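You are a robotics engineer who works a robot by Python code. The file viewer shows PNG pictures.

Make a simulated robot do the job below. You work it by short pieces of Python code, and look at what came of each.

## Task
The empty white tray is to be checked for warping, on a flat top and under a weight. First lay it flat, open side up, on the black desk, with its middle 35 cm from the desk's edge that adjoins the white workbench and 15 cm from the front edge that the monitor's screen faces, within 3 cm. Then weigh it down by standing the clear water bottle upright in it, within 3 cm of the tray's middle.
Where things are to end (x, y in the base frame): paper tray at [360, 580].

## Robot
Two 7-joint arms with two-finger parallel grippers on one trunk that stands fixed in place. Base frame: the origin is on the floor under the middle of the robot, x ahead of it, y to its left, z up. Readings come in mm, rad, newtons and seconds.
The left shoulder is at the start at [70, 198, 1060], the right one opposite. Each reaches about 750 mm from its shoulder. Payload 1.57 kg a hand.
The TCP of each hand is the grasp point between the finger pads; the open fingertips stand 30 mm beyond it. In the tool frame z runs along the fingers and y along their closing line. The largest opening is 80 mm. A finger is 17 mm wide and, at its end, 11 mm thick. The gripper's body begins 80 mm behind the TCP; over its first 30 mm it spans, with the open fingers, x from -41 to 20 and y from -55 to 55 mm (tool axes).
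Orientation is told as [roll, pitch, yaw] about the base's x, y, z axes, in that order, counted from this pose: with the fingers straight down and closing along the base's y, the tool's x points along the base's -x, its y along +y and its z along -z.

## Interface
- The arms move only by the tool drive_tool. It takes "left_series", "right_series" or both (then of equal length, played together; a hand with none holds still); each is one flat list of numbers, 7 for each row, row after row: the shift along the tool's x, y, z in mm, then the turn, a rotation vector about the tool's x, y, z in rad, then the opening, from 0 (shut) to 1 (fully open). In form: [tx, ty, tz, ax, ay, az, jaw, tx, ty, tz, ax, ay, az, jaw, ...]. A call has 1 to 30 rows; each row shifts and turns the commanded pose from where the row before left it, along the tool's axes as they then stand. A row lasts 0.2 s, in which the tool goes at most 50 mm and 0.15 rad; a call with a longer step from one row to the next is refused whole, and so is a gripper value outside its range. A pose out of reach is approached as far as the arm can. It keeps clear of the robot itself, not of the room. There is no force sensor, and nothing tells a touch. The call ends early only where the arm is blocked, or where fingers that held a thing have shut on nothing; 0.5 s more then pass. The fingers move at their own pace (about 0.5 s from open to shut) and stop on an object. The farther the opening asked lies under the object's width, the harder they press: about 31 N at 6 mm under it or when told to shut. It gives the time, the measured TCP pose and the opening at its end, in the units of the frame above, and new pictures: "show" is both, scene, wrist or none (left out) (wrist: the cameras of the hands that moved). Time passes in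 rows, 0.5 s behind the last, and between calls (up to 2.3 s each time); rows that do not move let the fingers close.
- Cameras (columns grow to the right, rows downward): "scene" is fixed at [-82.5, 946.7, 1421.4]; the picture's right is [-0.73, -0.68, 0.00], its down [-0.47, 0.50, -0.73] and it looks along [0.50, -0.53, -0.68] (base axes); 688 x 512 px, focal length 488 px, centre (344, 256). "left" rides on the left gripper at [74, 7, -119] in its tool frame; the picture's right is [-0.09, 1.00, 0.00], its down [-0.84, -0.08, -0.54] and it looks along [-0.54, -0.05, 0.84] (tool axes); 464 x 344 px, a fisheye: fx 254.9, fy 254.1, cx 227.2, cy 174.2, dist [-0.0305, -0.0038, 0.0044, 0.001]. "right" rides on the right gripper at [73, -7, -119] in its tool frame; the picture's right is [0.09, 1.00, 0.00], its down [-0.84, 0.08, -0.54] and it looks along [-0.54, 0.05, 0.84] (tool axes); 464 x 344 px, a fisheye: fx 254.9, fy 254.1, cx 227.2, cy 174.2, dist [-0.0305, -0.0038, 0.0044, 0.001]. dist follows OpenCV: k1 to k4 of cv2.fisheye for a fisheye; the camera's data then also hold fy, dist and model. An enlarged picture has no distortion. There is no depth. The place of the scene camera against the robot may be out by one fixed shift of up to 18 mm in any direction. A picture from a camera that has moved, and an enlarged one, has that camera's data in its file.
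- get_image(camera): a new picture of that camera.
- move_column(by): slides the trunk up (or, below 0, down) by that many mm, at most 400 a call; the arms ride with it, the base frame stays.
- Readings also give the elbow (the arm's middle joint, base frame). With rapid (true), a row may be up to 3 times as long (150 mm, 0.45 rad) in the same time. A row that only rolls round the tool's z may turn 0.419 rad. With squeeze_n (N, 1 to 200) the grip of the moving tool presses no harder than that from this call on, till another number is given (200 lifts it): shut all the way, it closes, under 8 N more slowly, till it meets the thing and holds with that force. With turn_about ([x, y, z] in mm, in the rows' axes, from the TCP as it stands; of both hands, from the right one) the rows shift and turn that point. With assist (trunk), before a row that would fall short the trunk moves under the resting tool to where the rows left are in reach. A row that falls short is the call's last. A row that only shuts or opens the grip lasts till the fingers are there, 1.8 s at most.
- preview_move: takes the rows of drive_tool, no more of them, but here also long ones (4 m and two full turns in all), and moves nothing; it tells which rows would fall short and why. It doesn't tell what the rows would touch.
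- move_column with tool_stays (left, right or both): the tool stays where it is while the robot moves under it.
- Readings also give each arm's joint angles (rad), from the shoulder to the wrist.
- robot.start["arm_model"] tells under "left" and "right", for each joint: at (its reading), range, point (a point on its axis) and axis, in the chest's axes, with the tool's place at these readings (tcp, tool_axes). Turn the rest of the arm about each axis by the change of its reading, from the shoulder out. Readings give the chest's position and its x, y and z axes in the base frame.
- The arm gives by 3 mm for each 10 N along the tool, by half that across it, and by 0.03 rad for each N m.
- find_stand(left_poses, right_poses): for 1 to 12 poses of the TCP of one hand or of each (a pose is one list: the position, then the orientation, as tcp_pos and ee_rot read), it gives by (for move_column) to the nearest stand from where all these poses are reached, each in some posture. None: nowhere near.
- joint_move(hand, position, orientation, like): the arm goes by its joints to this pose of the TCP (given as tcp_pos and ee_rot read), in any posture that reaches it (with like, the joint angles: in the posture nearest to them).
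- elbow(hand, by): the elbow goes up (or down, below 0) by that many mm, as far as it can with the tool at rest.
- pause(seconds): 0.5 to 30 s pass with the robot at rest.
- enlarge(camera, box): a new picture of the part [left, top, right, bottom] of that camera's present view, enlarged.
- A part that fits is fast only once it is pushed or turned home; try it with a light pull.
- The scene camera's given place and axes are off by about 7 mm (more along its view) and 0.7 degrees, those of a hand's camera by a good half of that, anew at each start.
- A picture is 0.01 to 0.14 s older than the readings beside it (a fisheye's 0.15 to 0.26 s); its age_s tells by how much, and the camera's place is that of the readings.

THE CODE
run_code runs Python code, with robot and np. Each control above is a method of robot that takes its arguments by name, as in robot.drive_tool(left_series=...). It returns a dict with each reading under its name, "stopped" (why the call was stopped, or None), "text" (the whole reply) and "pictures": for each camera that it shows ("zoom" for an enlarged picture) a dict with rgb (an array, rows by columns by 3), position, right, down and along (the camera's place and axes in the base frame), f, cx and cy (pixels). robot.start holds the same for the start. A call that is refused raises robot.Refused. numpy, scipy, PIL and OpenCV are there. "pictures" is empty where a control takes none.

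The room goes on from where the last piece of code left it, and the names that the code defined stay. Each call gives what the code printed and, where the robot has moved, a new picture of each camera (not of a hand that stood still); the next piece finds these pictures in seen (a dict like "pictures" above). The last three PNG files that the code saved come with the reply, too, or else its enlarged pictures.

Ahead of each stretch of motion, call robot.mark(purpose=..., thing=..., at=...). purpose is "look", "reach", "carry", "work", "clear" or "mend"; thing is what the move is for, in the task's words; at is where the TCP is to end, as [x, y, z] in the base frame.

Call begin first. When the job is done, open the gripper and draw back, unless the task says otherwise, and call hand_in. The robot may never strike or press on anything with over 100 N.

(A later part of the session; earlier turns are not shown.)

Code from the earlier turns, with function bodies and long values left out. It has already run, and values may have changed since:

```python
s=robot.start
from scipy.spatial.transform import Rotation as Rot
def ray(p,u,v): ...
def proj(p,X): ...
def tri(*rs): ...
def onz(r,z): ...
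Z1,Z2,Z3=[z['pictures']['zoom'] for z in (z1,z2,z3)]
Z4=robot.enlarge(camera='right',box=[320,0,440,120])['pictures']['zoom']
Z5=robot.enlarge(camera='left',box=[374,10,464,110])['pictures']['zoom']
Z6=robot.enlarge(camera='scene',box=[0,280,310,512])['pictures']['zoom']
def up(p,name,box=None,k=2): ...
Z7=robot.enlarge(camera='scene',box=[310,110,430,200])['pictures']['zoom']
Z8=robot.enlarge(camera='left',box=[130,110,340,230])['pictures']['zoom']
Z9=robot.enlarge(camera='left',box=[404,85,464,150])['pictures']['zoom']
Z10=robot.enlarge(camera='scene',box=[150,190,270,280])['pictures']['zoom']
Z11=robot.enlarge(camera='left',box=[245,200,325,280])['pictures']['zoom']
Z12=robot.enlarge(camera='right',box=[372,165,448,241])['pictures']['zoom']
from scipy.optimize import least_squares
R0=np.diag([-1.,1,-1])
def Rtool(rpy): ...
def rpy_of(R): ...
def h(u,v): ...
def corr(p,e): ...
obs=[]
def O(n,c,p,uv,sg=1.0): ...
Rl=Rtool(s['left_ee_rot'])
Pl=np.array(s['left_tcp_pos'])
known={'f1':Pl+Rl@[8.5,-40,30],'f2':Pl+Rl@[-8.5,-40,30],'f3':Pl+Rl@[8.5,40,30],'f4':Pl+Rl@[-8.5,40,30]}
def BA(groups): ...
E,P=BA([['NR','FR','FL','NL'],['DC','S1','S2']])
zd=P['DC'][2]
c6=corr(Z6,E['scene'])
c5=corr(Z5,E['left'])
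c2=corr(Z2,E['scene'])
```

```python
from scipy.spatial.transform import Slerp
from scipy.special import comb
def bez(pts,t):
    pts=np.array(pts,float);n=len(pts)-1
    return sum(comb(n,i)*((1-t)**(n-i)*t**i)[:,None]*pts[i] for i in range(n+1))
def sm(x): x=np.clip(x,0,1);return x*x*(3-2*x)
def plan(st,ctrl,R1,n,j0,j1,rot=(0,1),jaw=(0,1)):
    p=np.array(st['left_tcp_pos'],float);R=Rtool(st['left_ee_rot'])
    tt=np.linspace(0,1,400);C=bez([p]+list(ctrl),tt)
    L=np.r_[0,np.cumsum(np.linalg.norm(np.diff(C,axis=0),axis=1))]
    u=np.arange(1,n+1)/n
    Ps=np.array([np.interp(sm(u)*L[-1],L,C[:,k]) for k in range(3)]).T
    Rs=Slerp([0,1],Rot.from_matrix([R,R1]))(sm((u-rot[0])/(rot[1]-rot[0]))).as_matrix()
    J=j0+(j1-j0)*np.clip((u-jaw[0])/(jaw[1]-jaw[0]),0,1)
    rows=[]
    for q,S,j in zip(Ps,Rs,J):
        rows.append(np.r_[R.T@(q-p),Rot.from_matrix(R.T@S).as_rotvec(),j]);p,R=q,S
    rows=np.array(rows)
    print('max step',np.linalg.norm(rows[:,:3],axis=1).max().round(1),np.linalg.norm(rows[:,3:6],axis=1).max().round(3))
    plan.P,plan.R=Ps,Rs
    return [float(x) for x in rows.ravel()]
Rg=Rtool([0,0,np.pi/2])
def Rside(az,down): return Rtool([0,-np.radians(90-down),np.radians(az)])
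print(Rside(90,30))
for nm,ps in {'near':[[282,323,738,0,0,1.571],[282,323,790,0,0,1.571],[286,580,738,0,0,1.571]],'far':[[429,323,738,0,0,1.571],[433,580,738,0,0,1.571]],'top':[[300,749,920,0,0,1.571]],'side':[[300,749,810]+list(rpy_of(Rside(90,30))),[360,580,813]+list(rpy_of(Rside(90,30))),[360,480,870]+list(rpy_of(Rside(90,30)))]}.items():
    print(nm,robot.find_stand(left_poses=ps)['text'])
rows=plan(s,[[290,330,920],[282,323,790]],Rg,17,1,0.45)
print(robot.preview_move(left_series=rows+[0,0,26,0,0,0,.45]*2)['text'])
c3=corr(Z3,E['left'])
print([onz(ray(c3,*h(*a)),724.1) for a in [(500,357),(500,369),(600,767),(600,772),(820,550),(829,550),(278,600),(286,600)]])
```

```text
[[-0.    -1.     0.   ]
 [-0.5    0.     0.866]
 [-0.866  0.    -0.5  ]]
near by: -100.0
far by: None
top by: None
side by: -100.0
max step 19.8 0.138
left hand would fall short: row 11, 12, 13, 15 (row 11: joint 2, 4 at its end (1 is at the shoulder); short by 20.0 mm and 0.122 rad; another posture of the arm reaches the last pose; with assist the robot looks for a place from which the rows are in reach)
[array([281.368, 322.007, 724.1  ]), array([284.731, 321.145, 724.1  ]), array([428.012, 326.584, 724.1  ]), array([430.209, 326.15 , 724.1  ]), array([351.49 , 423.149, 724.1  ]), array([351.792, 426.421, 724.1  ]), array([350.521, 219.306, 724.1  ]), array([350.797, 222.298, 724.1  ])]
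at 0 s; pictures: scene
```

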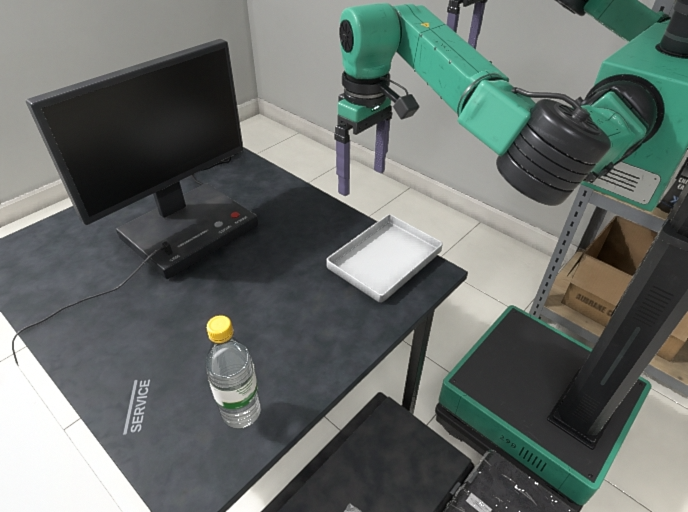

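```python
def longrows(st,wps):
    p=np.array(st['left_tcp_pos'],float);R=Rtool(st['left_ee_rot']);rows=[]
    for q,S in wps:
        q=np.array(q,float);rows+=list(R.T@(q-p))+list(Rot.from_matrix(R.T@S).as_rotvec())+[1];p,R=q,S
    return [float(x) for x in rows]
Rd=Rtool([0,0,0])
def bott(az,dn,az2=None):
    S=Rside(az,dn);S2=Rside(az if az2 is None else az2,dn);g=np.array([300,749,810.]);e=np.array([360,580,813.])
    return [(g-110*S[:,2],S),(g,S),(g+[0,0,55],S),(e+[0,0,52],S2),(e,S2),(e-120*S2[:,2],S2)]
def tr(x,y,S): return [([x,y,800],S),([x,y,737],S),([x,y,790],S),([x+4,y+257,790],S),([x+4,y+257,737],S),([x+4,y+257,800],S)]
for nm,w in {'right wall':tr(356,221,Rd),'near350':tr(283,350,Rg),'far':tr(429,310,Rg)}.items():
    print(nm,robot.preview_move(left_series=longrows(s,w))['text'])
    for az,dn in [(90,30),(70,30),(60,35)]:
        print('   ',az,dn,robot.preview_move(left_series=longrows(s,w+bott(az,dn)))['text'])
```

```text
right wall every row is in reach
    90 30 every row is in reach
    70 30 every row is in reach
    60 35 left hand would fall short: row 12 (row 12: joint 4 at its end (1 is at the shoulder); short by 18.0 mm and 0.0 rad; another posture of the arm reaches the last pose; with assist the robot looks for a place from which the rows are in reach)
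near350 left hand would fall short: row 1, 3 (row 1: joint 2, 4 at its end (1 is at the shoulder); short by 12.0 mm and 0.087 rad; another posture of the arm reaches the last pose; with assist the robot looks for a place from which the rows are in reach)
    90 30 left hand would fall short: row 1, 3 (row 1: joint 2, 4 at its end (1 is at the shoulder); short by 12.0 mm and 0.087 rad; another posture of the arm reaches the last pose; with assist the robot looks for a place from which the rows are in reach)
    70 30 left hand would fall short: row 1, 3, 12 (row 1: joint 2, 4 at its end (1 is at the shoulder); short by 12.0 mm and 0.087 rad; another posture of the arm reaches the last pose; with assist the robot looks for a place from which the rows are in reach)
    60 35 left hand would fall short: row 1, 3, 12 (row 1: joint 2, 4 at its end (1 is at the shoulder); short by 12.0 mm and 0.087 rad; another posture of the arm reaches the last pose; with assist the robot looks for a place from which the rows are in reach)
far every row is in reach
    90 30 every row is in reach
    70 30 every row is in reach
    60 35 left hand would fall short: row 12 (row 12: joint 3, 4 at its end (1 is at the shoulder); short by 7.0 mm and 0.0 rad; another posture of the arm reaches the last pose; with assist the robot looks for a place from which the rows are in reach)
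at 0 s; pictures: scene
```

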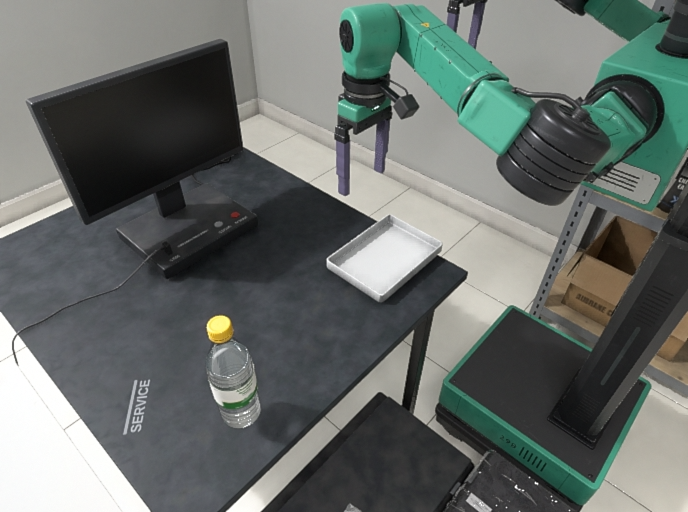

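```python
Rt=Rside(90,75)
G=np.array([429,317.5,737.5]);pre=G-45*Rt[:,2];D=np.array([4,257,0.])
pv=robot.preview_move(left_series=longrows(s,[(pre,Rt),(G,Rt),(G+[0,0,45],Rt),(G+D+[0,0,45],Rt),(G+D,Rt),(pre+D,Rt)]+bott(90,30)))['text'];print(pv)
rows=plan(s,[pre-90*Rt[:,2],pre],Rt,17,1,0.45,jaw=(0.2,0.8))
pv2=robot.preview_move(left_series=rows)['text'];print(pv2)
if pv.startswith('every') and pv2.startswith('every'):
    robot.mark(purpose='reach',thing='white tray',at=G.tolist())
    st=robot.drive_tool(left_series=rows);print(pre,st['text'])
```

```text
every row is in reach
max step 21.6 0.14
every row is in reach
[429.    305.853 780.967] t: 4.7
left_tcp_pos: [427.5, 305.3, 780.8]
left_ee_rot: [0.002, -0.264, 1.569]
left_opening: 36.2
left_joint angles: [-0.829, 2.332, 0.391, 2.089, 1.593, -1.066, 2.578]
left_elbow: [218.3, 371.1, 1161.8]
right_tcp_pos: [429.6, 16.9, 1050.5]
right_ee_rot: [-0.003, 0.001, -0.001]
right_opening: 79.8
right_joint angles: [1.829, 0.209, -1.178, 1.538, 1.834, -2.012, 1.436]
right_elbow: [307.8, -227.8, 1133.3]
left joints allow a turn about the tool's z of: [5.585, -0.349]
trunk travel left (down, up): [-634.0, 306.0]
chest position: [2.9, 1.2, 1060.1]
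chest axes: [[1.0, 0.0, -0.0026], [0.0, 1.0, -0.001], [0.0026, 0.001, 1.0]]
at 5 s; pictures: scene, left
```

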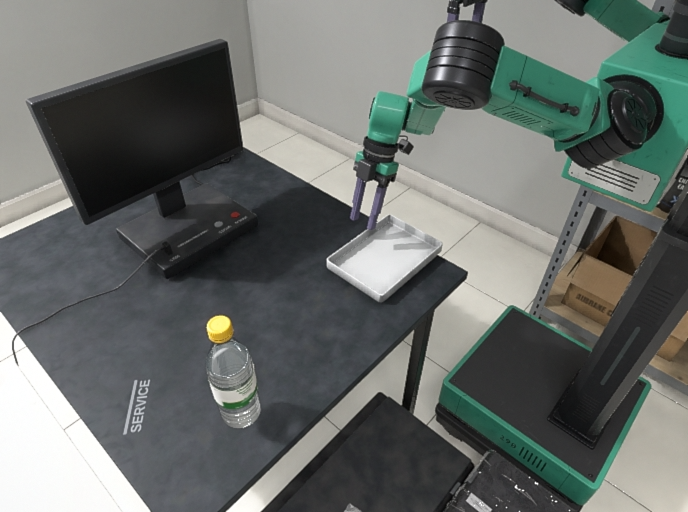

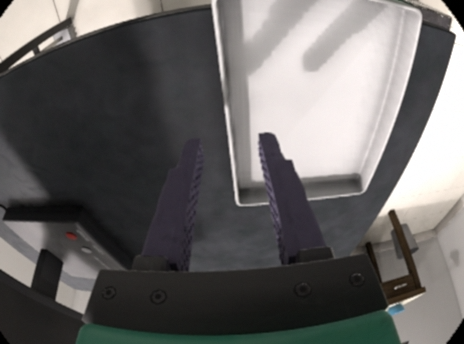

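```python
L1=seen['left'];cl=corr(L1,E['left'])
for n in ('FL','NL','NR','FR','red','grey','DC'): print(n,proj(cl,P[n])*3)
up(L1,'a.png',k=3)
Z13=robot.enlarge(camera='left',box=[215,90,385,230])['pictures']['zoom'];up(Z13,'b.png')
for n in ('FL','NL'): print(n,proj(corr(Z13,E['left']),P[n])*2)
```

```text
FL [708.881 620.986]
NL [1081.421  583.211]
NR [1253.989   53.631]
FR [639.035   4.583]
red [208.96  708.717]
grey [254.773 750.862]
DC [1363.391  114.573]
FL [ 97.581 695.057]
NL [723.114 648.159]
at 5 s; pictures: a.png, b.png
```

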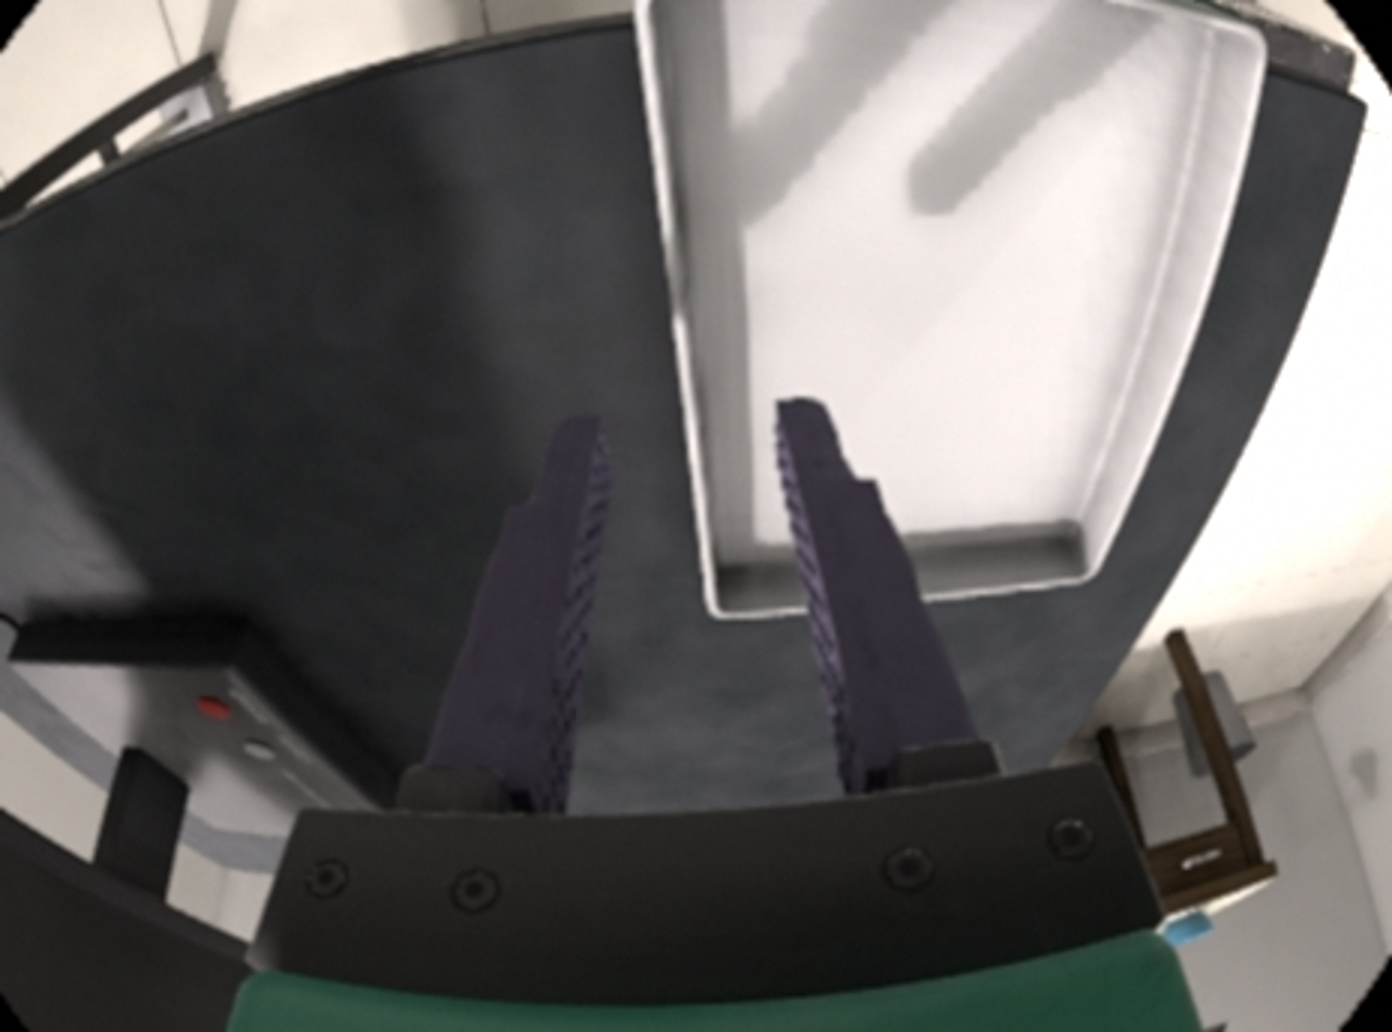

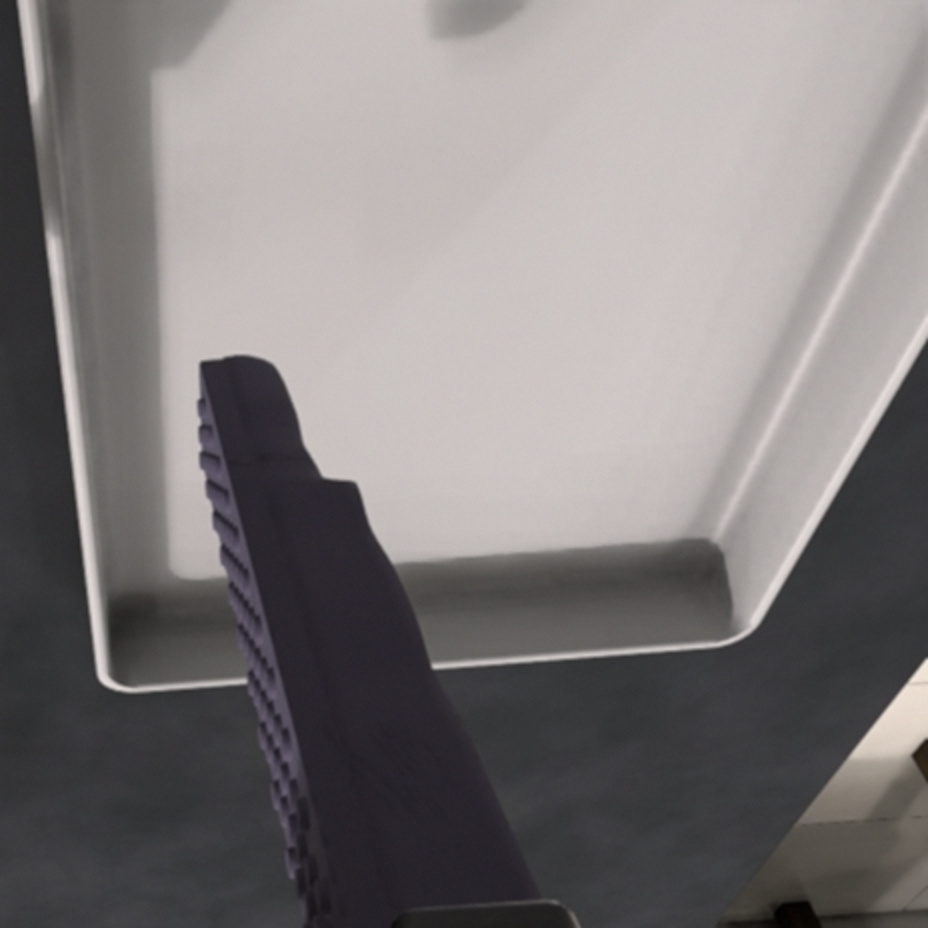

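```python
def t3(u,v): return (u/3,v/3)
O('FL','left',Z13,h(108,685),1.5);O('NL','left',Z13,h(738,638),2)
O('NR','left',L1,t3(1256,38));O('DC','left',L1,t3(1365,105));O('red','left',L1,t3(212,708));O('grey','left',L1,t3(258,750))
E,P=BA([['NR','FR','FL','NL'],['DC','S1','S2']])
c=corr(Z13,E['left'])
print([onz(ray(c,*h(*a)),P['FL'][2]) for a in [(28,20),(62,300),(96,620)]])
print('floor edge',[onz(ray(c,*h(826,320)),z) for z in (700,703,706)])
```

```text
cost 13.828722894456725
{'scene': array([ 5.478,  5.065, 15.015,  0.001,  0.014, -0.001]), 'left': array([-0.468,  0.839, -0.462,  0.004, -0.005,  0.004]), 'right': array([-3.447, -0.036,  1.098,  0.002, -0.004, -0.002])}
DC [206.3 232.4 698.4] [1.  0.9 0.9]
FL [426.6 421.7 722.5] [0.6 0.7 0.9]
FR [425.9 220.5 722.5] [0.9 0.9 1. ]
NL [283.1 422.  722.6] [0.8 0.7 0.9]
NR [282.9 220.2 722.5] [0.9 0.8 0.9]
S1 [400.5 893.  698.4] [1.7 1.8 1. ]
S2 [474.2 831.3 698.4] [1.5 1.7 1.1]
grey [669.  509.3 731.8] [1.1 1.1 1.4]
red [668.9 464.5 731.7] [1.1 1.  1.5]
[]
[array([427.117, 266.898, 722.543]), array([426.725, 312.269, 722.543]), array([427.05 , 396.486, 722.543])]
floor edge [array([280.614, 349.889, 700.   ]), array([282.987, 347.381, 703.   ]), array([285.359, 344.872, 706.   ])]
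at 5 s; pictures: none, as the robot has not moved
```

```python
G=np.array([427.7,316,736.5])
robot.mark(purpose='reach',thing='white tray',at=G.tolist())
rows=plan(st,[G],Rt,5,0.45,0.45)+[0,0,0,0,0,0,0]
st=robot.drive_tool(left_series=rows);print(st['text'])
Za=robot.enlarge(camera='scene',box=[310,190,480,320])['pictures']['zoom']
```

```text
max step 13.5 0.001
t: 6.9
left_tcp_pos: [428.9, 315.1, 738.4]
left_ee_rot: [-0.001, -0.258, 1.571]
left_opening: 2.1
left_joint angles: [-0.967, 2.344, 0.365, 2.021, 1.501, -0.96, 2.611]
left_elbow: [234.6, 370.7, 1143.2]
right_tcp_pos: [429.8, 16.8, 1050.5]
right_ee_rot: [-0.003, 0.001, -0.001]
right_opening: 79.8
right_joint angles: [1.829, 0.209, -1.178, 1.538, 1.834, -2.012, 1.436]
right_elbow: [307.8, -227.8, 1133.3]
left joints allow a turn about the tool's z of: [5.585, -0.349]
trunk travel left (down, up): [-634.0, 306.0]
chest position: [3.1, 1.1, 1060.1]
chest axes: [[1.0, 0.0, -0.0028], [0.0, 1.0, -0.001], [0.0028, 0.001, 1.0]]
at 7 s; pictures: scene, left, 039_zoom.png
```

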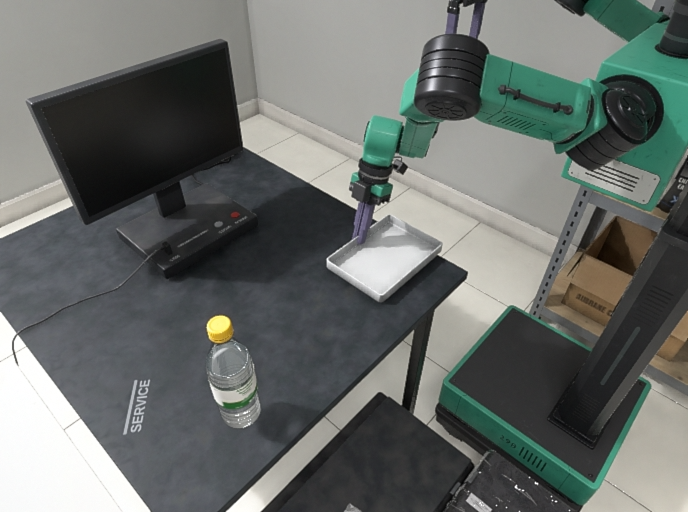

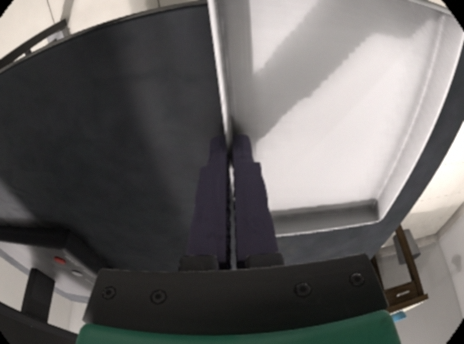

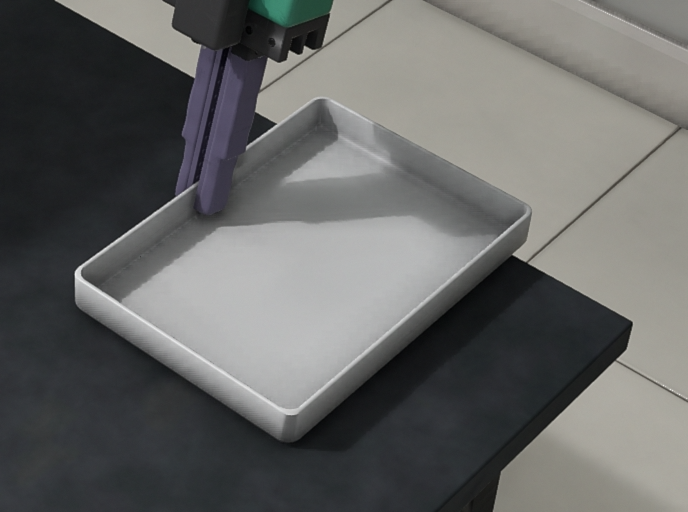

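```python
Lg=seen['left'];Gm=np.array(st['left_tcp_pos']);T=Gm+[4.5,258,0]
rows=plan(st,[Gm+[0,0,75],Gm+[0,20,60],T+[0,-20,55],T+[0,0,60],T+[0,0,20]],Rt,15,0,0)
print(plan.P)
pv=robot.preview_move(left_series=rows)['text'];print(pv)
if pv.startswith('every'):
    robot.mark(purpose='carry',thing='white tray',at=T.tolist())
    st=robot.drive_tool(left_series=rows);print(T,st['text'])
    Zb=robot.enlarge(camera='scene',box=[190,260,390,440])['pictures']['zoom']
```

```text
max step 31.1 0.0
[[428.9   315.126 742.369]
 [428.904 315.654 753.521]
 [428.952 319.59  770.242]
 [429.192 335.017 785.629]
 [429.622 360.012 792.849]
 [430.137 388.747 795.637]
 [430.694 419.28  796.352]
 [431.265 450.373 795.889]
 [431.825 480.889 794.587]
 [432.348 509.692 792.458]
 [432.808 535.592 789.159]
 [433.172 557.078 783.578]
 [433.372 570.369 773.126]
 [433.4   572.998 762.367]
 [433.4   573.1   758.4  ]]
every row is in reach
[433.4 573.1 738.4] t: 10.3
left_tcp_pos: [430.7, 573.3, 757.4]
left_ee_rot: [-0.004, -0.263, 1.578]
left_opening: 0.0
left_joint angles: [-1.0, 2.042, 0.311, 1.339, 1.744, -0.953, 1.682]
left_elbow: [185.6, 416.4, 1103.6]
right_tcp_pos: [429.8, 16.8, 1050.5]
right_ee_rot: [-0.003, 0.001, -0.001]
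right_opening: 79.8
right_joint angles: [1.829, 0.213, -1.178, 1.539, 1.834, -2.012, 1.436]
right_elbow: [308.7, -226.7, 1131.5]
left joints allow a turn about the tool's z of: [4.712, -1.396]
trunk travel left (down, up): [-634.0, 306.0]
chest position: [3.1, 1.6, 1059.5]
chest axes: [[1.0, 0.0, -0.0027], [0.0, 1.0, -0.0016], [0.0027, 0.0016, 1.0]]
at 10 s; pictures: scene, left, 043_zoom.png
```

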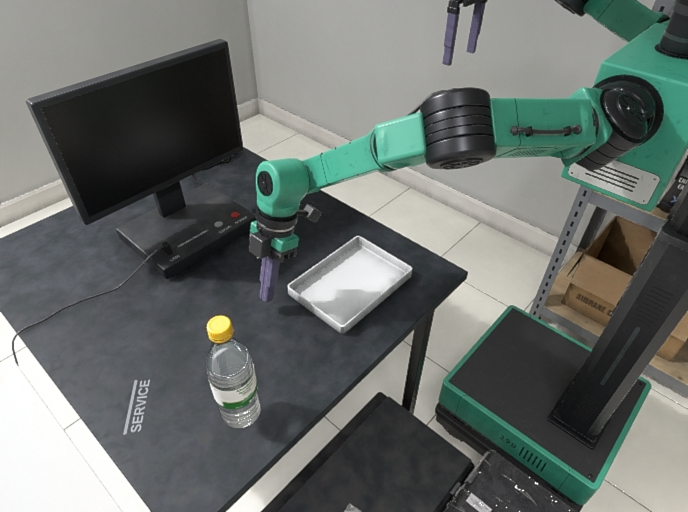

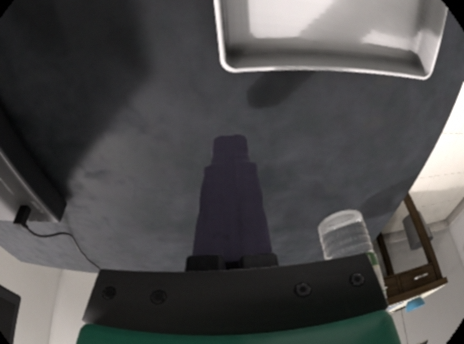

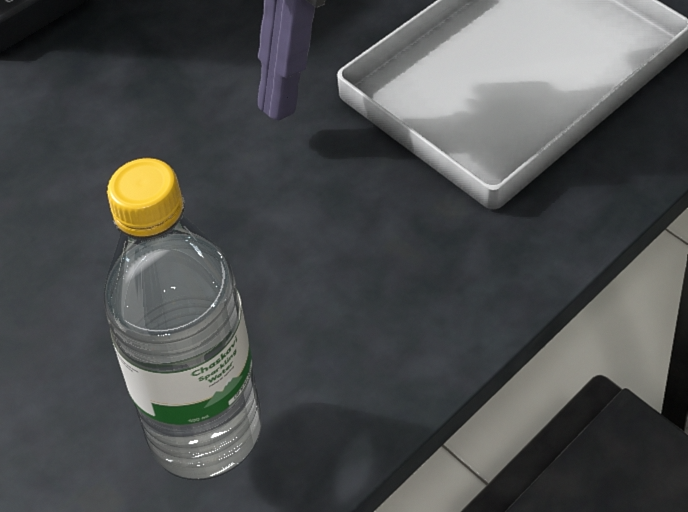

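```python
Zc=robot.enlarge(camera='scene',box=[275,225,425,345])['pictures']['zoom'];up(Zc,'a.png')
L2=seen['left'];up(L2,'b.png',k=3)
Zd=robot.enlarge(camera='left',box=[305,195,395,285])['pictures']['zoom'];up(Zd,'c.png')
```

```text
at 10 s; pictures: a.png, b.png, c.png
```

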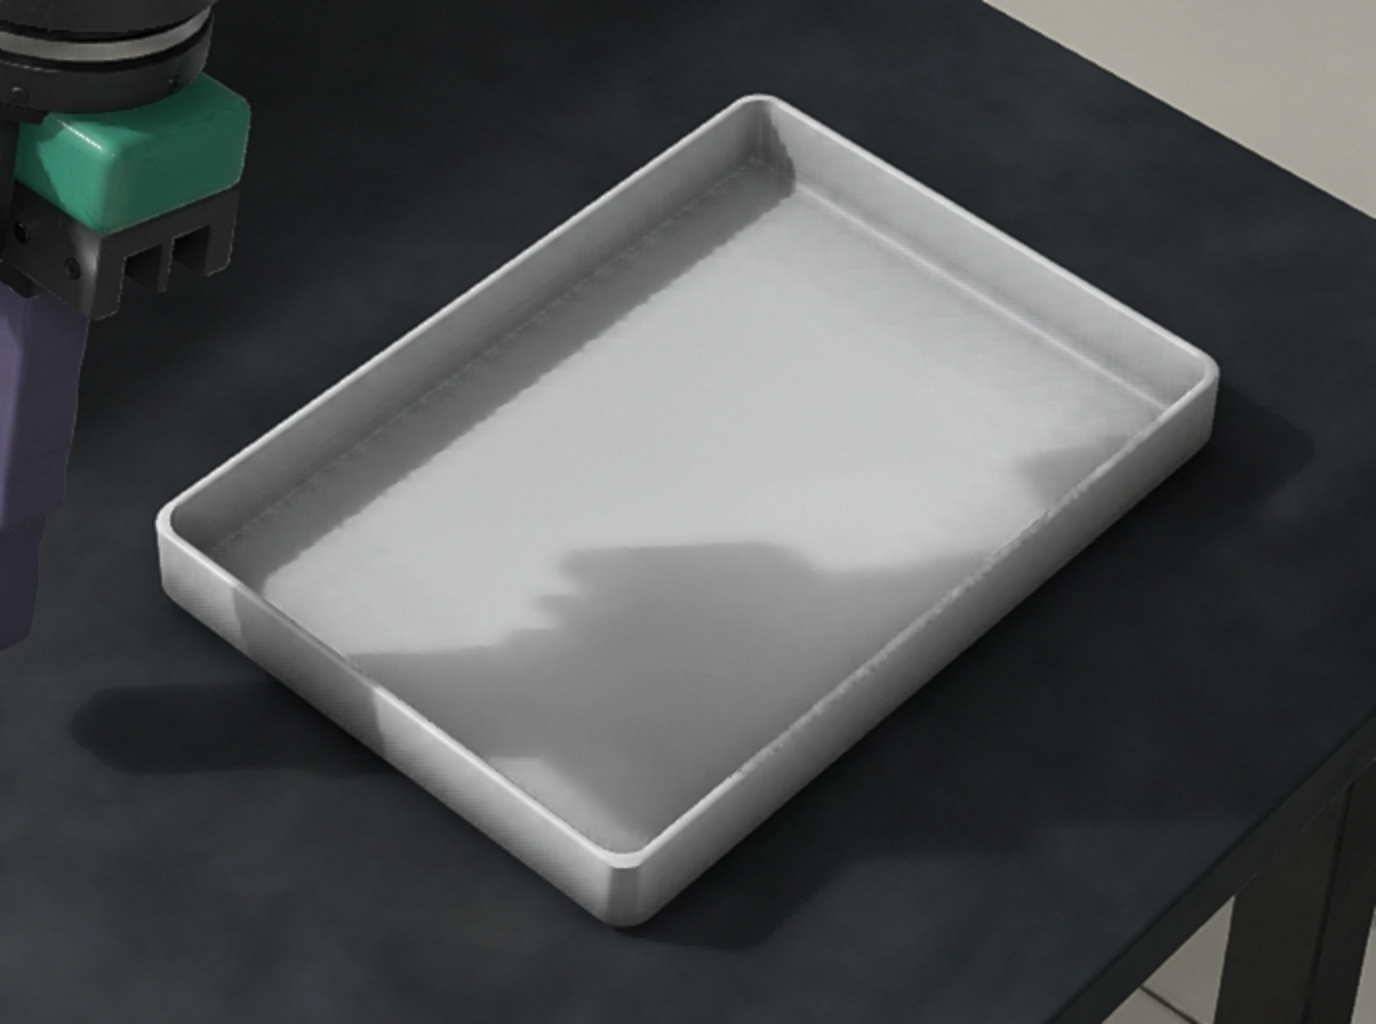

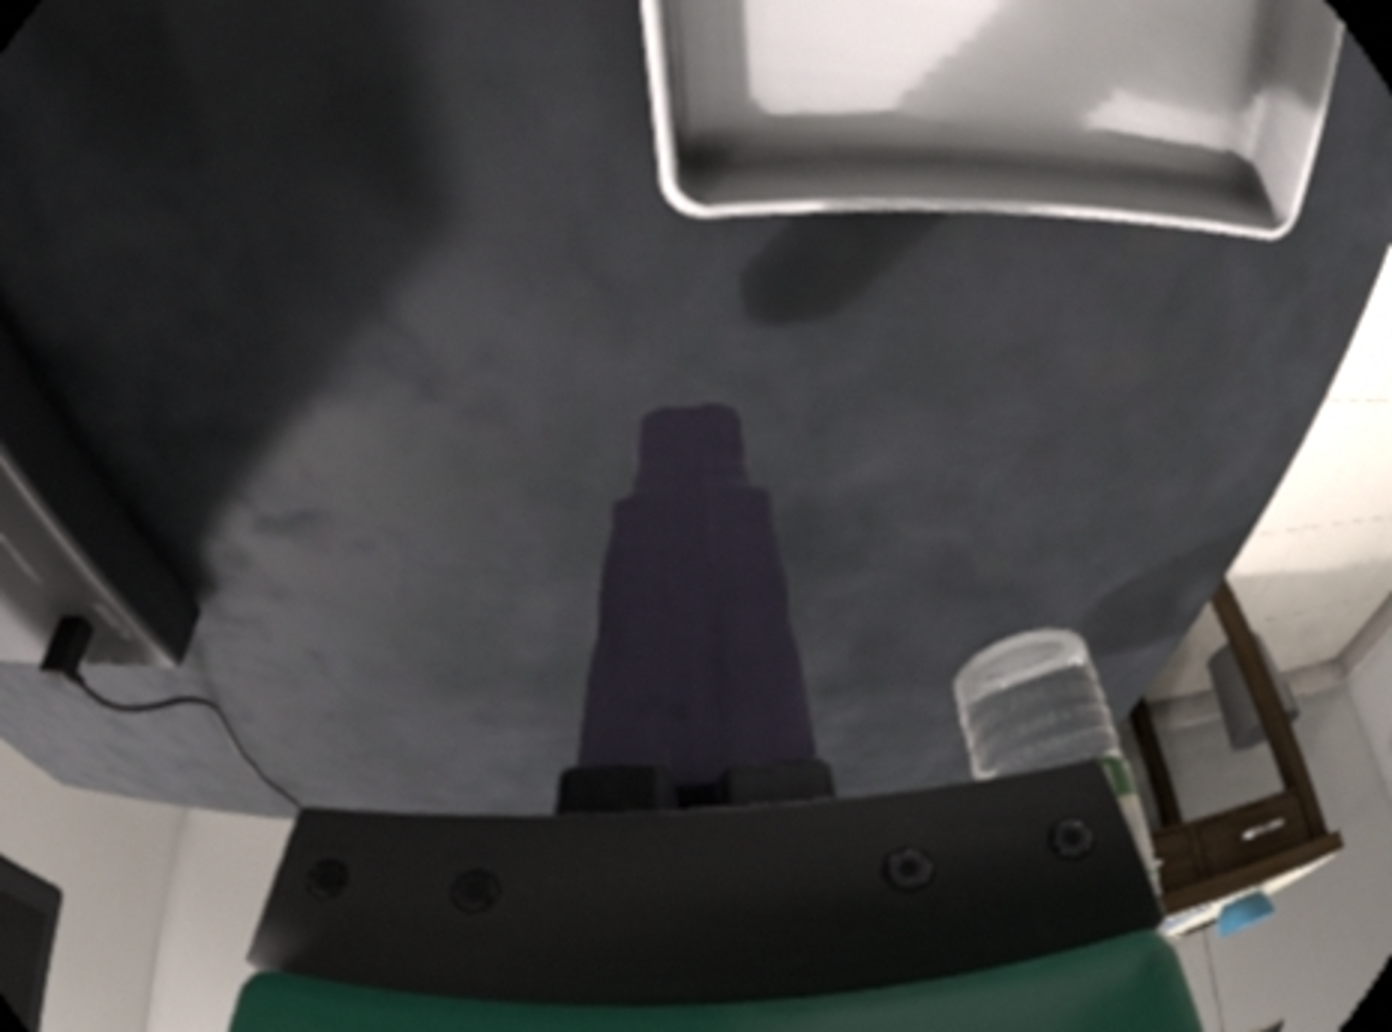

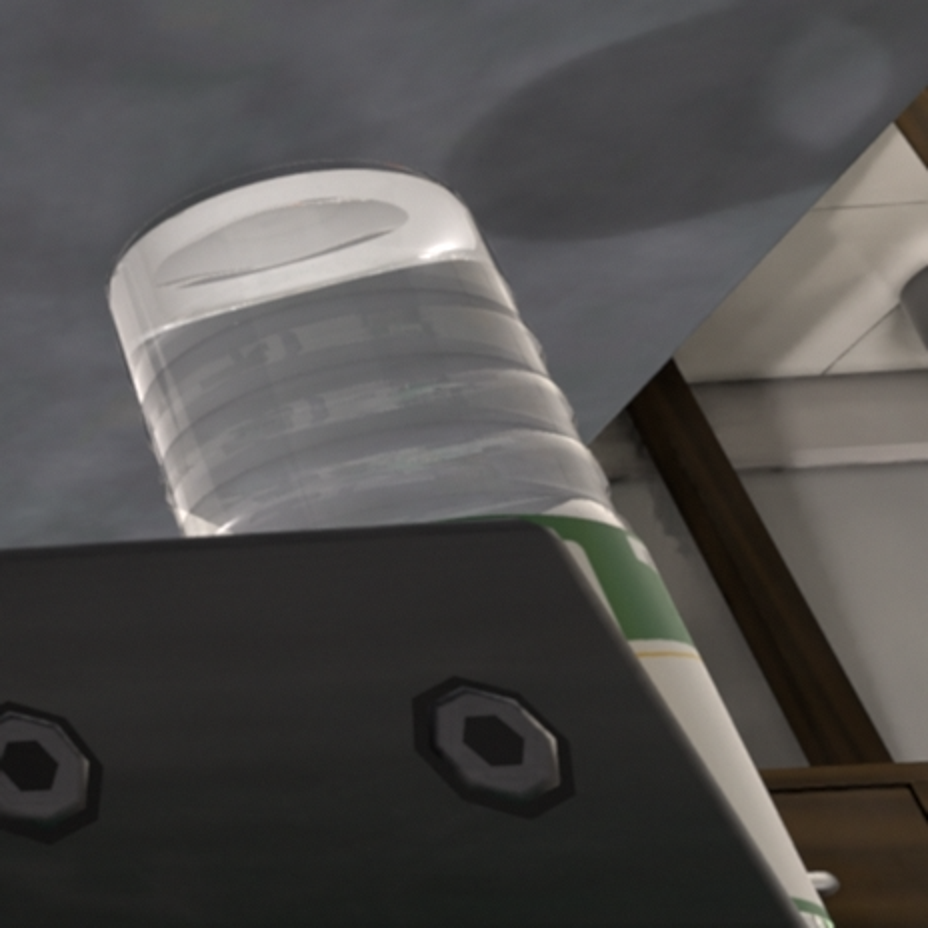

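```python
zr=P['FL'][2];zd=P['DC'][2]
cc=corr(Zc,E['scene']);Q=np.array([onz(ray(cc,*h(*a)),zr) for a in [(1214,368),(758,97),(163,521),(625,860)]]);print(Q,Q.mean(0))
cl=corr(L2,E['left']);print(onz(ray(cl,*t3(680,203)),zr),onz(ray(cl,*t3(1286,230)),zr))
# bottle axis from silhouettes
sil=[(corr(Zd,E['left']),[(107,295),(181,530),(514,305),(693,650)]),(corr(Z2,E['scene']),[(466,610),(517,745),(795,520),(817,640)]),(corr(Z5,E['left']),[(520,657),(590,645),(430,803),(495,809)])]
def fitcyl(sil,x0=(300,749,32)):
    rs=[ray(c,*h(*a)) for c,pts in sil for a in pts]
    def f(x): return [abs((x[0]-o[0])*d[1]-(x[1]-o[1])*d[0])/np.hypot(*d[:2])-x[2] for o,d in rs]
    so=least_squares(f,x0);return so.x,so.fun
print(fitcyl(sil))
for lean in (15,20,25):
    S=Rside(90,90-lean)
    w=[([400,540,790],S),([358,480,780],S),([358,480,739],S),([360,662,739],S),([360,635,790],S)]+bott(90,30)
    print(lean,robot.preview_move(left_series=longrows(st,w))['text'])
```

```text
[[285.321 324.773 722.543]
 [427.874 324.762 722.543]
 [429.237 526.783 722.543]
 [287.233 527.336 722.543]] [357.416 425.914 722.543]
[426.336 526.839 722.543] [283.987 528.056 722.543]
(array([299.794, 748.112,  31.671]), array([-2.775, -2.918,  0.719,  1.842,  1.943,  0.511, -0.648, -1.047,
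       -1.189, -0.569,  1.923,  2.208]))
15 every row is in reach
20 every row is in reach
25 every row is in reach
at 10 s; pictures: scene
```

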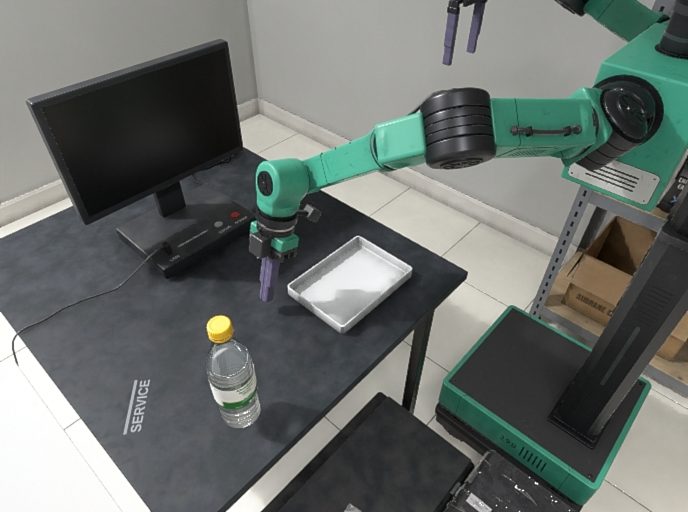

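```python
S20=Rside(90,70)
A=np.array([357.5,496,738.5]);p0=np.array(st['left_tcp_pos'])
rows=plan(st,[p0+[-10,-15,35],A+[0,-8,65],A],S20,10,0,1,jaw=(0,0.6))
print(plan.P)
pv=robot.preview_move(left_series=rows)['text'];print(pv)
if pv.startswith('every'):
    robot.mark(purpose='mend',thing='white tray',at=A.tolist())
    st=robot.drive_tool(left_series=rows);print(st['text'])
    Ze=robot.enlarge(camera='scene',box=[275,225,425,345])['pictures']['zoom']
```

```text
max step 21.5 0.013
[[429.498 571.58  760.89 ]
 [424.925 565.645 768.981]
 [416.126 555.038 777.598]
 [403.804 540.882 783.742]
 [389.417 525.017 785.384]
 [375.013 509.915 780.57 ]
 [363.936 499.339 768.394]
 [358.811 495.581 753.524]
 [357.585 495.594 742.553]
 [357.5   496.    738.5  ]]
every row is in reach
t: 12.7
left_tcp_pos: [359.5, 496.6, 739.1]
left_ee_rot: [0.002, -0.352, 1.574]
left_opening: 79.7
left_joint angles: [-0.323, 1.834, -0.326, 1.986, 1.18, -1.054, 2.21]
left_elbow: [115.6, 442.1, 1104.2]
right_tcp_pos: [429.7, 16.7, 1050.5]
right_ee_rot: [-0.003, 0.001, -0.001]
right_opening: 79.8
right_joint angles: [1.826, 0.213, -1.18, 1.541, 1.833, -2.011, 1.436]
right_elbow: [309.2, -228.6, 1133.4]
left joints allow a turn about the tool's z of: [5.236, -0.873]
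trunk travel left (down, up): [-634.0, 306.0]
chest position: [3.3, 1.0, 1060.5]
chest axes: [[1.0, 0.0, -0.0023], [0.0, 1.0, -0.0014], [0.0023, 0.0014, 1.0]]
at 13 s; pictures: scene, left, 053_zoom.png
```

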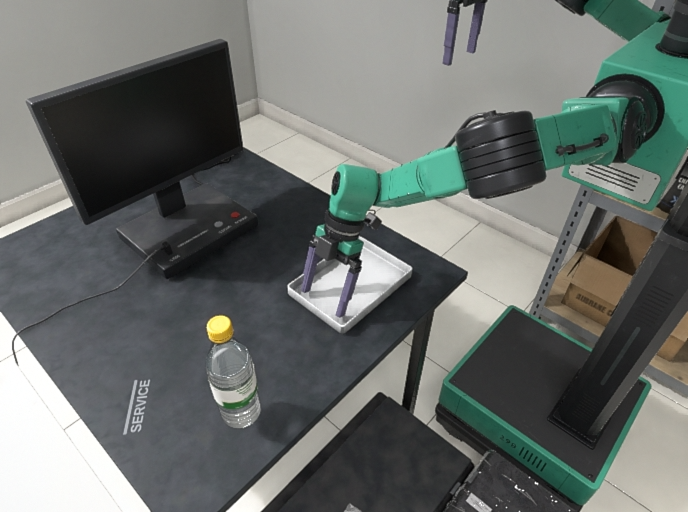

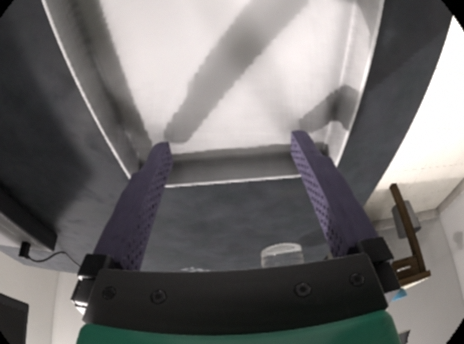

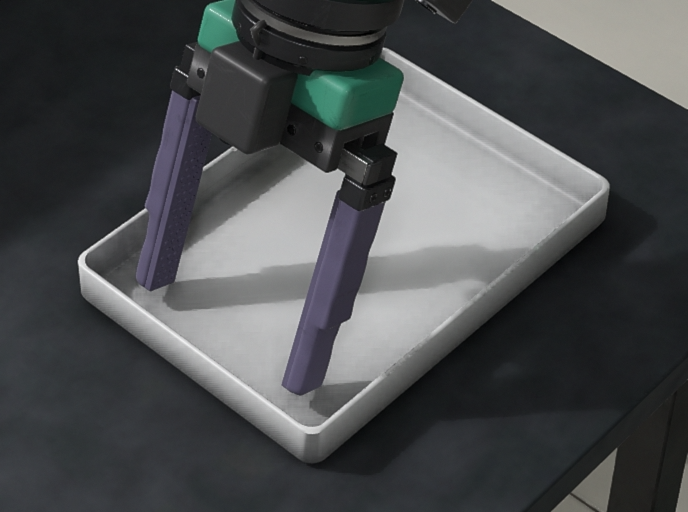

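```python
B=np.array([362,663,738.5])
rows=plan(st,[B],S20,14,1,1)
pv=robot.preview_move(left_series=rows)['text'];print(pv)
if pv.startswith('every'):
    robot.mark(purpose='carry',thing='white tray',at=B.tolist())
    st=robot.drive_tool(left_series=rows);print(st['text'])
    Zf=robot.enlarge(camera='scene',box=[190,260,390,440])['pictures']['zoom']
```

```text
max step 17.7 0.001
every row is in reach
t: 16.1
left_tcp_pos: [364.0, 661.9, 738.9]
left_ee_rot: [0.004, -0.35, 1.562]
left_opening: 79.7
left_joint angles: [-0.972, 1.861, 0.209, 1.239, 1.618, -0.852, 1.524]
left_elbow: [148.5, 435.0, 1082.6]
right_tcp_pos: [429.8, 16.8, 1050.5]
right_ee_rot: [-0.003, 0.001, -0.001]
right_opening: 79.8
right_joint angles: [1.827, 0.213, -1.178, 1.539, 1.834, -2.012, 1.435]
right_elbow: [308.1, -227.8, 1136.3]
left joints allow a turn about the tool's z of: [4.538, -1.571]
trunk travel left (down, up): [-634.0, 306.0]
chest position: [2.8, 2.1, 1059.1]
chest axes: [[1.0, 0.0, -0.0024], [0.0, 1.0, -0.0018], [0.0024, 0.0018, 1.0]]
at 16 s; pictures: scene, left, 057_zoom.png
```

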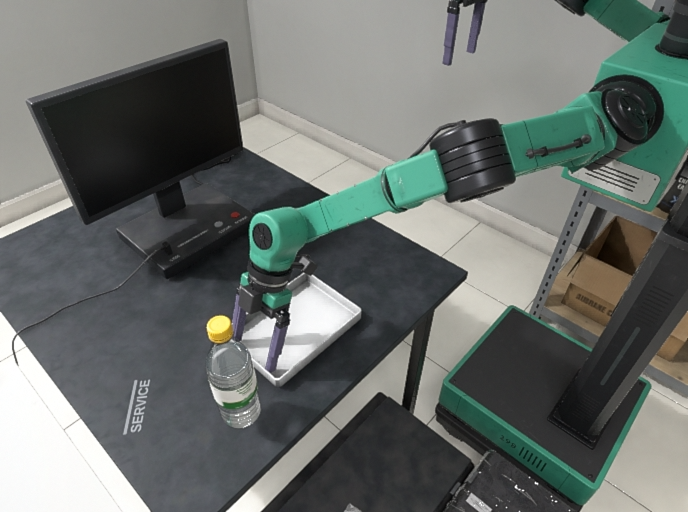

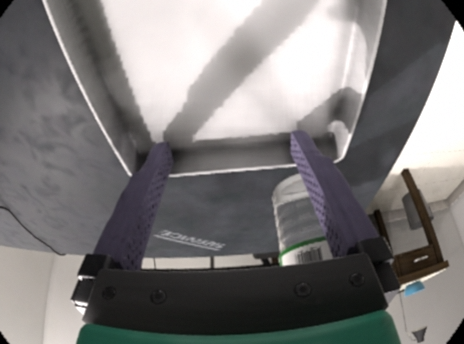

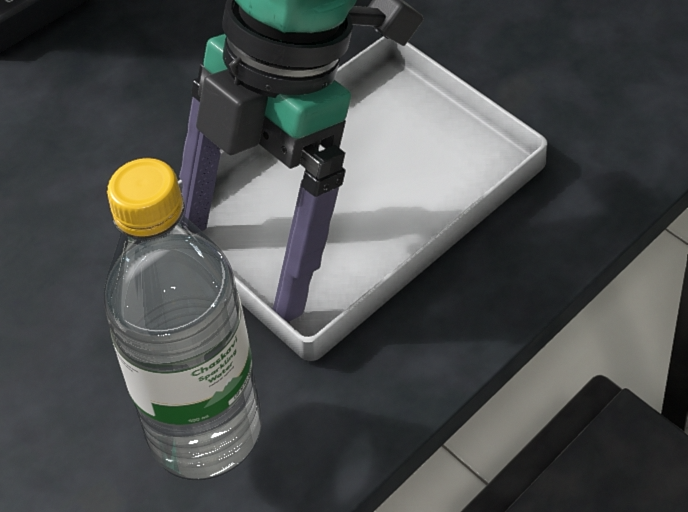

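```python
cf=corr(Zf,E['scene']);Q=np.array([onz(ray(cf,*a),zr) for a in [(545,141),(397,38),(310,339)]]);TC=(Q[1]+Q[2])/2;print(Q,TC)
Sb=Rside(90,30);p0=np.array(st['left_tcp_pos']);PB=np.array([300,668,807.])
rows=plan(st,[p0+[0,-20,50],PB+[0,-35,3],PB],Sb,11,1,1,rot=(0.15,1))
for q,S in zip(plan.P,plan.R): print(q,q+S@[-8.5,0,30],q+S@[8.5,0,30])
pv=robot.preview_move(left_series=rows)['text'];print(pv)
if pv.startswith('every') and np.hypot(*(TC[:2]-[360,580]))<12:
    robot.mark(purpose='reach',thing='clear water bottle',at=[300,748,805])
    st=robot.drive_tool(left_series=rows);print(st['text'])
    Zg=robot.enlarge(camera='left',box=[135,80,335,280])['pictures']['zoom'];up(Zg,'a.png')
```

```text
[[288.549 476.831 722.543]
 [425.507 476.149 722.543]
 [289.4   679.119 722.543]] [357.454 577.634 722.543]
max step 15.8 0.111
[363.945 660.895 741.413] [363.986 679.166 716.147] [363.846 663.198 710.318]
[363.226 658.155 748.271] [363.267 676.499 723.057] [363.127 660.547 717.182]
[360.565 654.218 758.278] [360.608 673.471 733.751] [360.475 657.744 727.297]
[354.76  649.899 769.895] [354.806 670.834 746.787] [354.687 655.601 739.24 ]
[345.507 646.258 781.461] [345.555 669.277 760.429] [345.454 654.824 751.48 ]
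[333.626 644.384 791.669] [333.67  669.535 773.239] [333.591 656.13  762.785]
[320.713 645.315 799.71 ] [320.75  672.357 784.187] [320.694 660.195 772.309]
[309.098 650.064 805.002] [309.124 678.576 792.379] [309.089 667.717 779.299]
[302.067 658.179 807.125] [302.081 687.682 797.034] [302.064 678.004 783.058]
[300.133 665.304 807.188] [300.137 695.357 798.879] [300.133 686.532 784.349]
[300. 668. 807.] [300.    698.231 799.361] [300.    689.731 784.639]
every row is in reach
t: 19.2
left_tcp_pos: [298.9, 669.0, 806.4]
left_ee_rot: [-0.009, -1.038, 1.578]
left_opening: 79.7
left_joint angles: [-0.199, 1.969, -0.833, 1.843, 0.541, -1.084, 2.569]
left_elbow: [103.6, 437.6, 1133.8]
right_tcp_pos: [429.8, 16.9, 1050.5]
right_ee_rot: [-0.003, 0.001, -0.001]
right_opening: 79.8
right_joint angles: [1.824, 0.215, -1.18, 1.543, 1.831, -2.009, 1.435]
right_elbow: [307.5, -223.3, 1132.1]
left joints allow a turn about the tool's z of: [6.109, -0.524]
trunk travel left (down, up): [-634.0, 306.0]
chest position: [1.9, 1.8, 1061.1]
chest axes: [[1.0, 0.0, -0.0022], [0.0, 1.0, -0.0017], [0.0022, 0.0017, 1.0]]
at 19 s; pictures: scene, left, a.png
```

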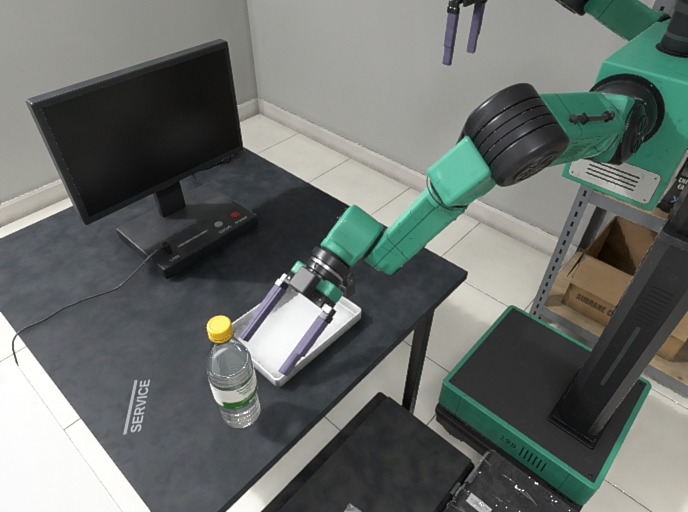

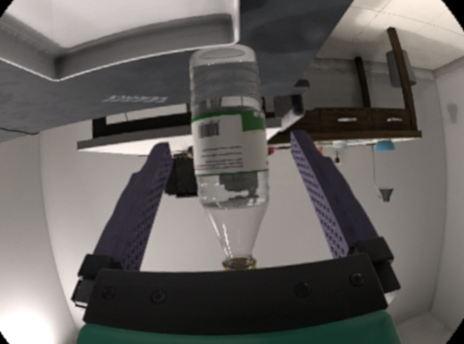

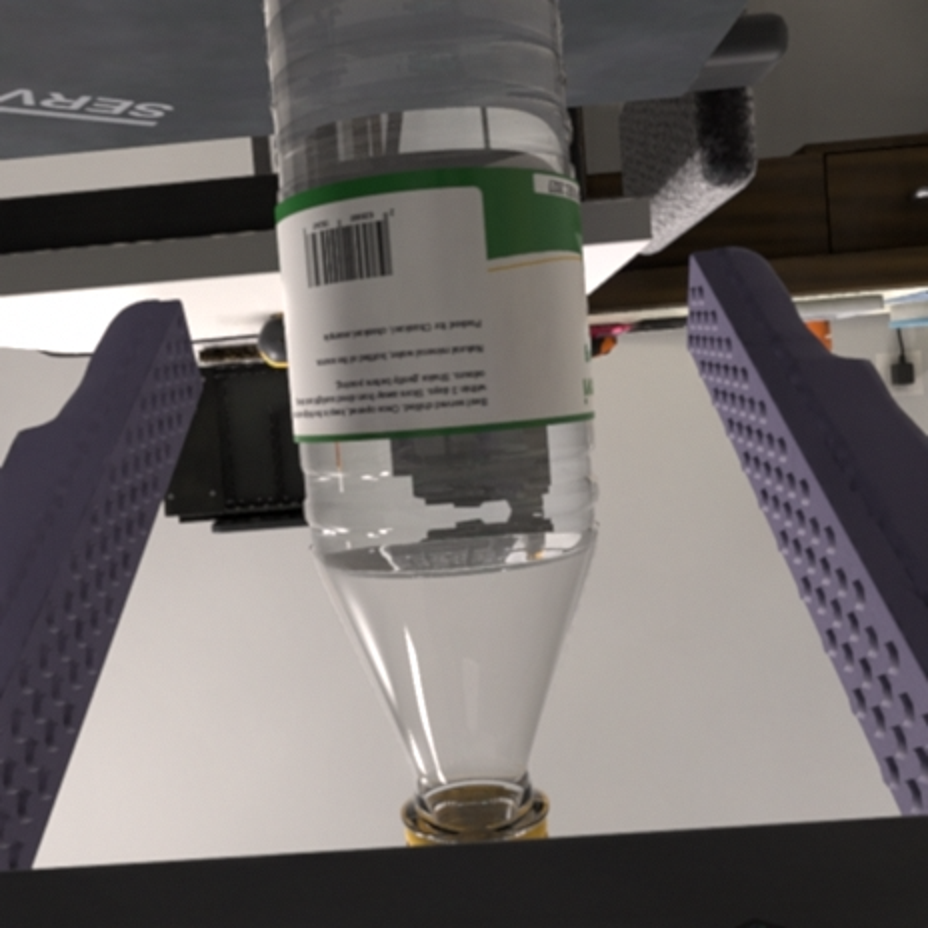

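```python
for e in (E['left'],np.zeros(6)):
    cg=corr(Zg,e)
    x,f=fitcyl([(cg,[(275,212),(294,438),(581,182),(594,414)]),sil[1],sil[2]]);print(x,f)
    for a in [(275,212),(294,438),(581,182),(594,414),(308,545),(598,525),(402,815),(550,805)]:
        o,d=ray(cg,*h(*a));print(a,o+d*(748-o[1])/d[1])
    Rl2=Rtool(st['left_ee_rot']);print([proj(cg,st['left_tcp_pos']+Rl2@[8.5,y,30])*2 for y in (-40,40)])
```

```text
[300.234 748.961  32.141] [-1.076 -1.088  1.639  0.808  0.521 -0.911 -0.163 -0.563 -1.197 -0.574
  1.159  1.445]
(275, 212) [331.638 748.    762.513]
(294, 438) [331.625 748.    811.095]
(581, 182) [266.345 748.    762.017]
(594, 414) [267.192 748.    810.948]
(308, 545) [330.53  748.    834.435]
(598, 525) [268.071 748.    834.606]
(402, 815) [314.907 748.    894.772]
(550, 805) [282.739 748.    894.415]
[array([169.925, 288.41 ]), array([675.756, 242.276])]
[299.535 749.263  32.115] [-1.75  -1.923  2.247  1.634  0.527 -0.902 -0.234 -0.632 -1.861 -1.238
  1.923  2.209]
(275, 212) [330.156 748.    762.88 ]
(294, 438) [329.978 748.    811.28 ]
(581, 182) [265.085 748.    762.064]
(594, 414) [265.71  748.    810.879]
(308, 545) [328.807 748.    834.557]
(598, 525) [266.48  748.    834.511]
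(402, 815) [313.009 748.    894.793]
(550, 805) [280.878 748.    894.364]
[array([161.253, 288.354]), array([668.935, 244.46 ])]
at 19 s; pictures: none, as the robot has not moved
```

```python
GB=np.array([300.8,750,804.])
rows=plan(st,[GB],Sb,7,1,1)+[0,0,0,0,0,0,0.7]+[0,0,0,0,0,0,0]
pv=robot.preview_move(left_series=rows)['text'];print(pv)
if pv.startswith('every'):
    robot.mark(purpose='reach',thing='clear water bottle',at=GB.tolist())
    st=robot.drive_tool(left_series=rows);print(st['text'])
    Zh=robot.enlarge(camera='scene',box=[190,260,390,440])['pictures']['zoom']
```

```text
max step 17.3 0.002
every row is in reach
t: 22.3
left_tcp_pos: [300.8, 748.9, 805.1]
left_ee_rot: [0.008, -1.056, 1.565]
left_opening: 60.8
left_joint angles: [-0.286, 1.812, -0.716, 1.466, 0.55, -0.909, 2.37]
left_elbow: [103.9, 445.7, 1093.4]
right_tcp_pos: [429.7, 16.6, 1050.5]
right_ee_rot: [-0.003, 0.001, -0.001]
right_opening: 79.8
right_joint angles: [1.827, 0.213, -1.18, 1.538, 1.833, -2.012, 1.435]
right_elbow: [306.7, -226.1, 1132.3]
left joints allow a turn about the tool's z of: [6.283, -0.698]
trunk travel left (down, up): [-634.0, 306.0]
chest position: [1.3, 1.4, 1059.8]
chest axes: [[1.0, 0.0, -0.002], [0.0, 1.0, -0.0015], [0.002, 0.0015, 1.0]]
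at 22 s; pictures: scene, left, 065_zoom.png
```

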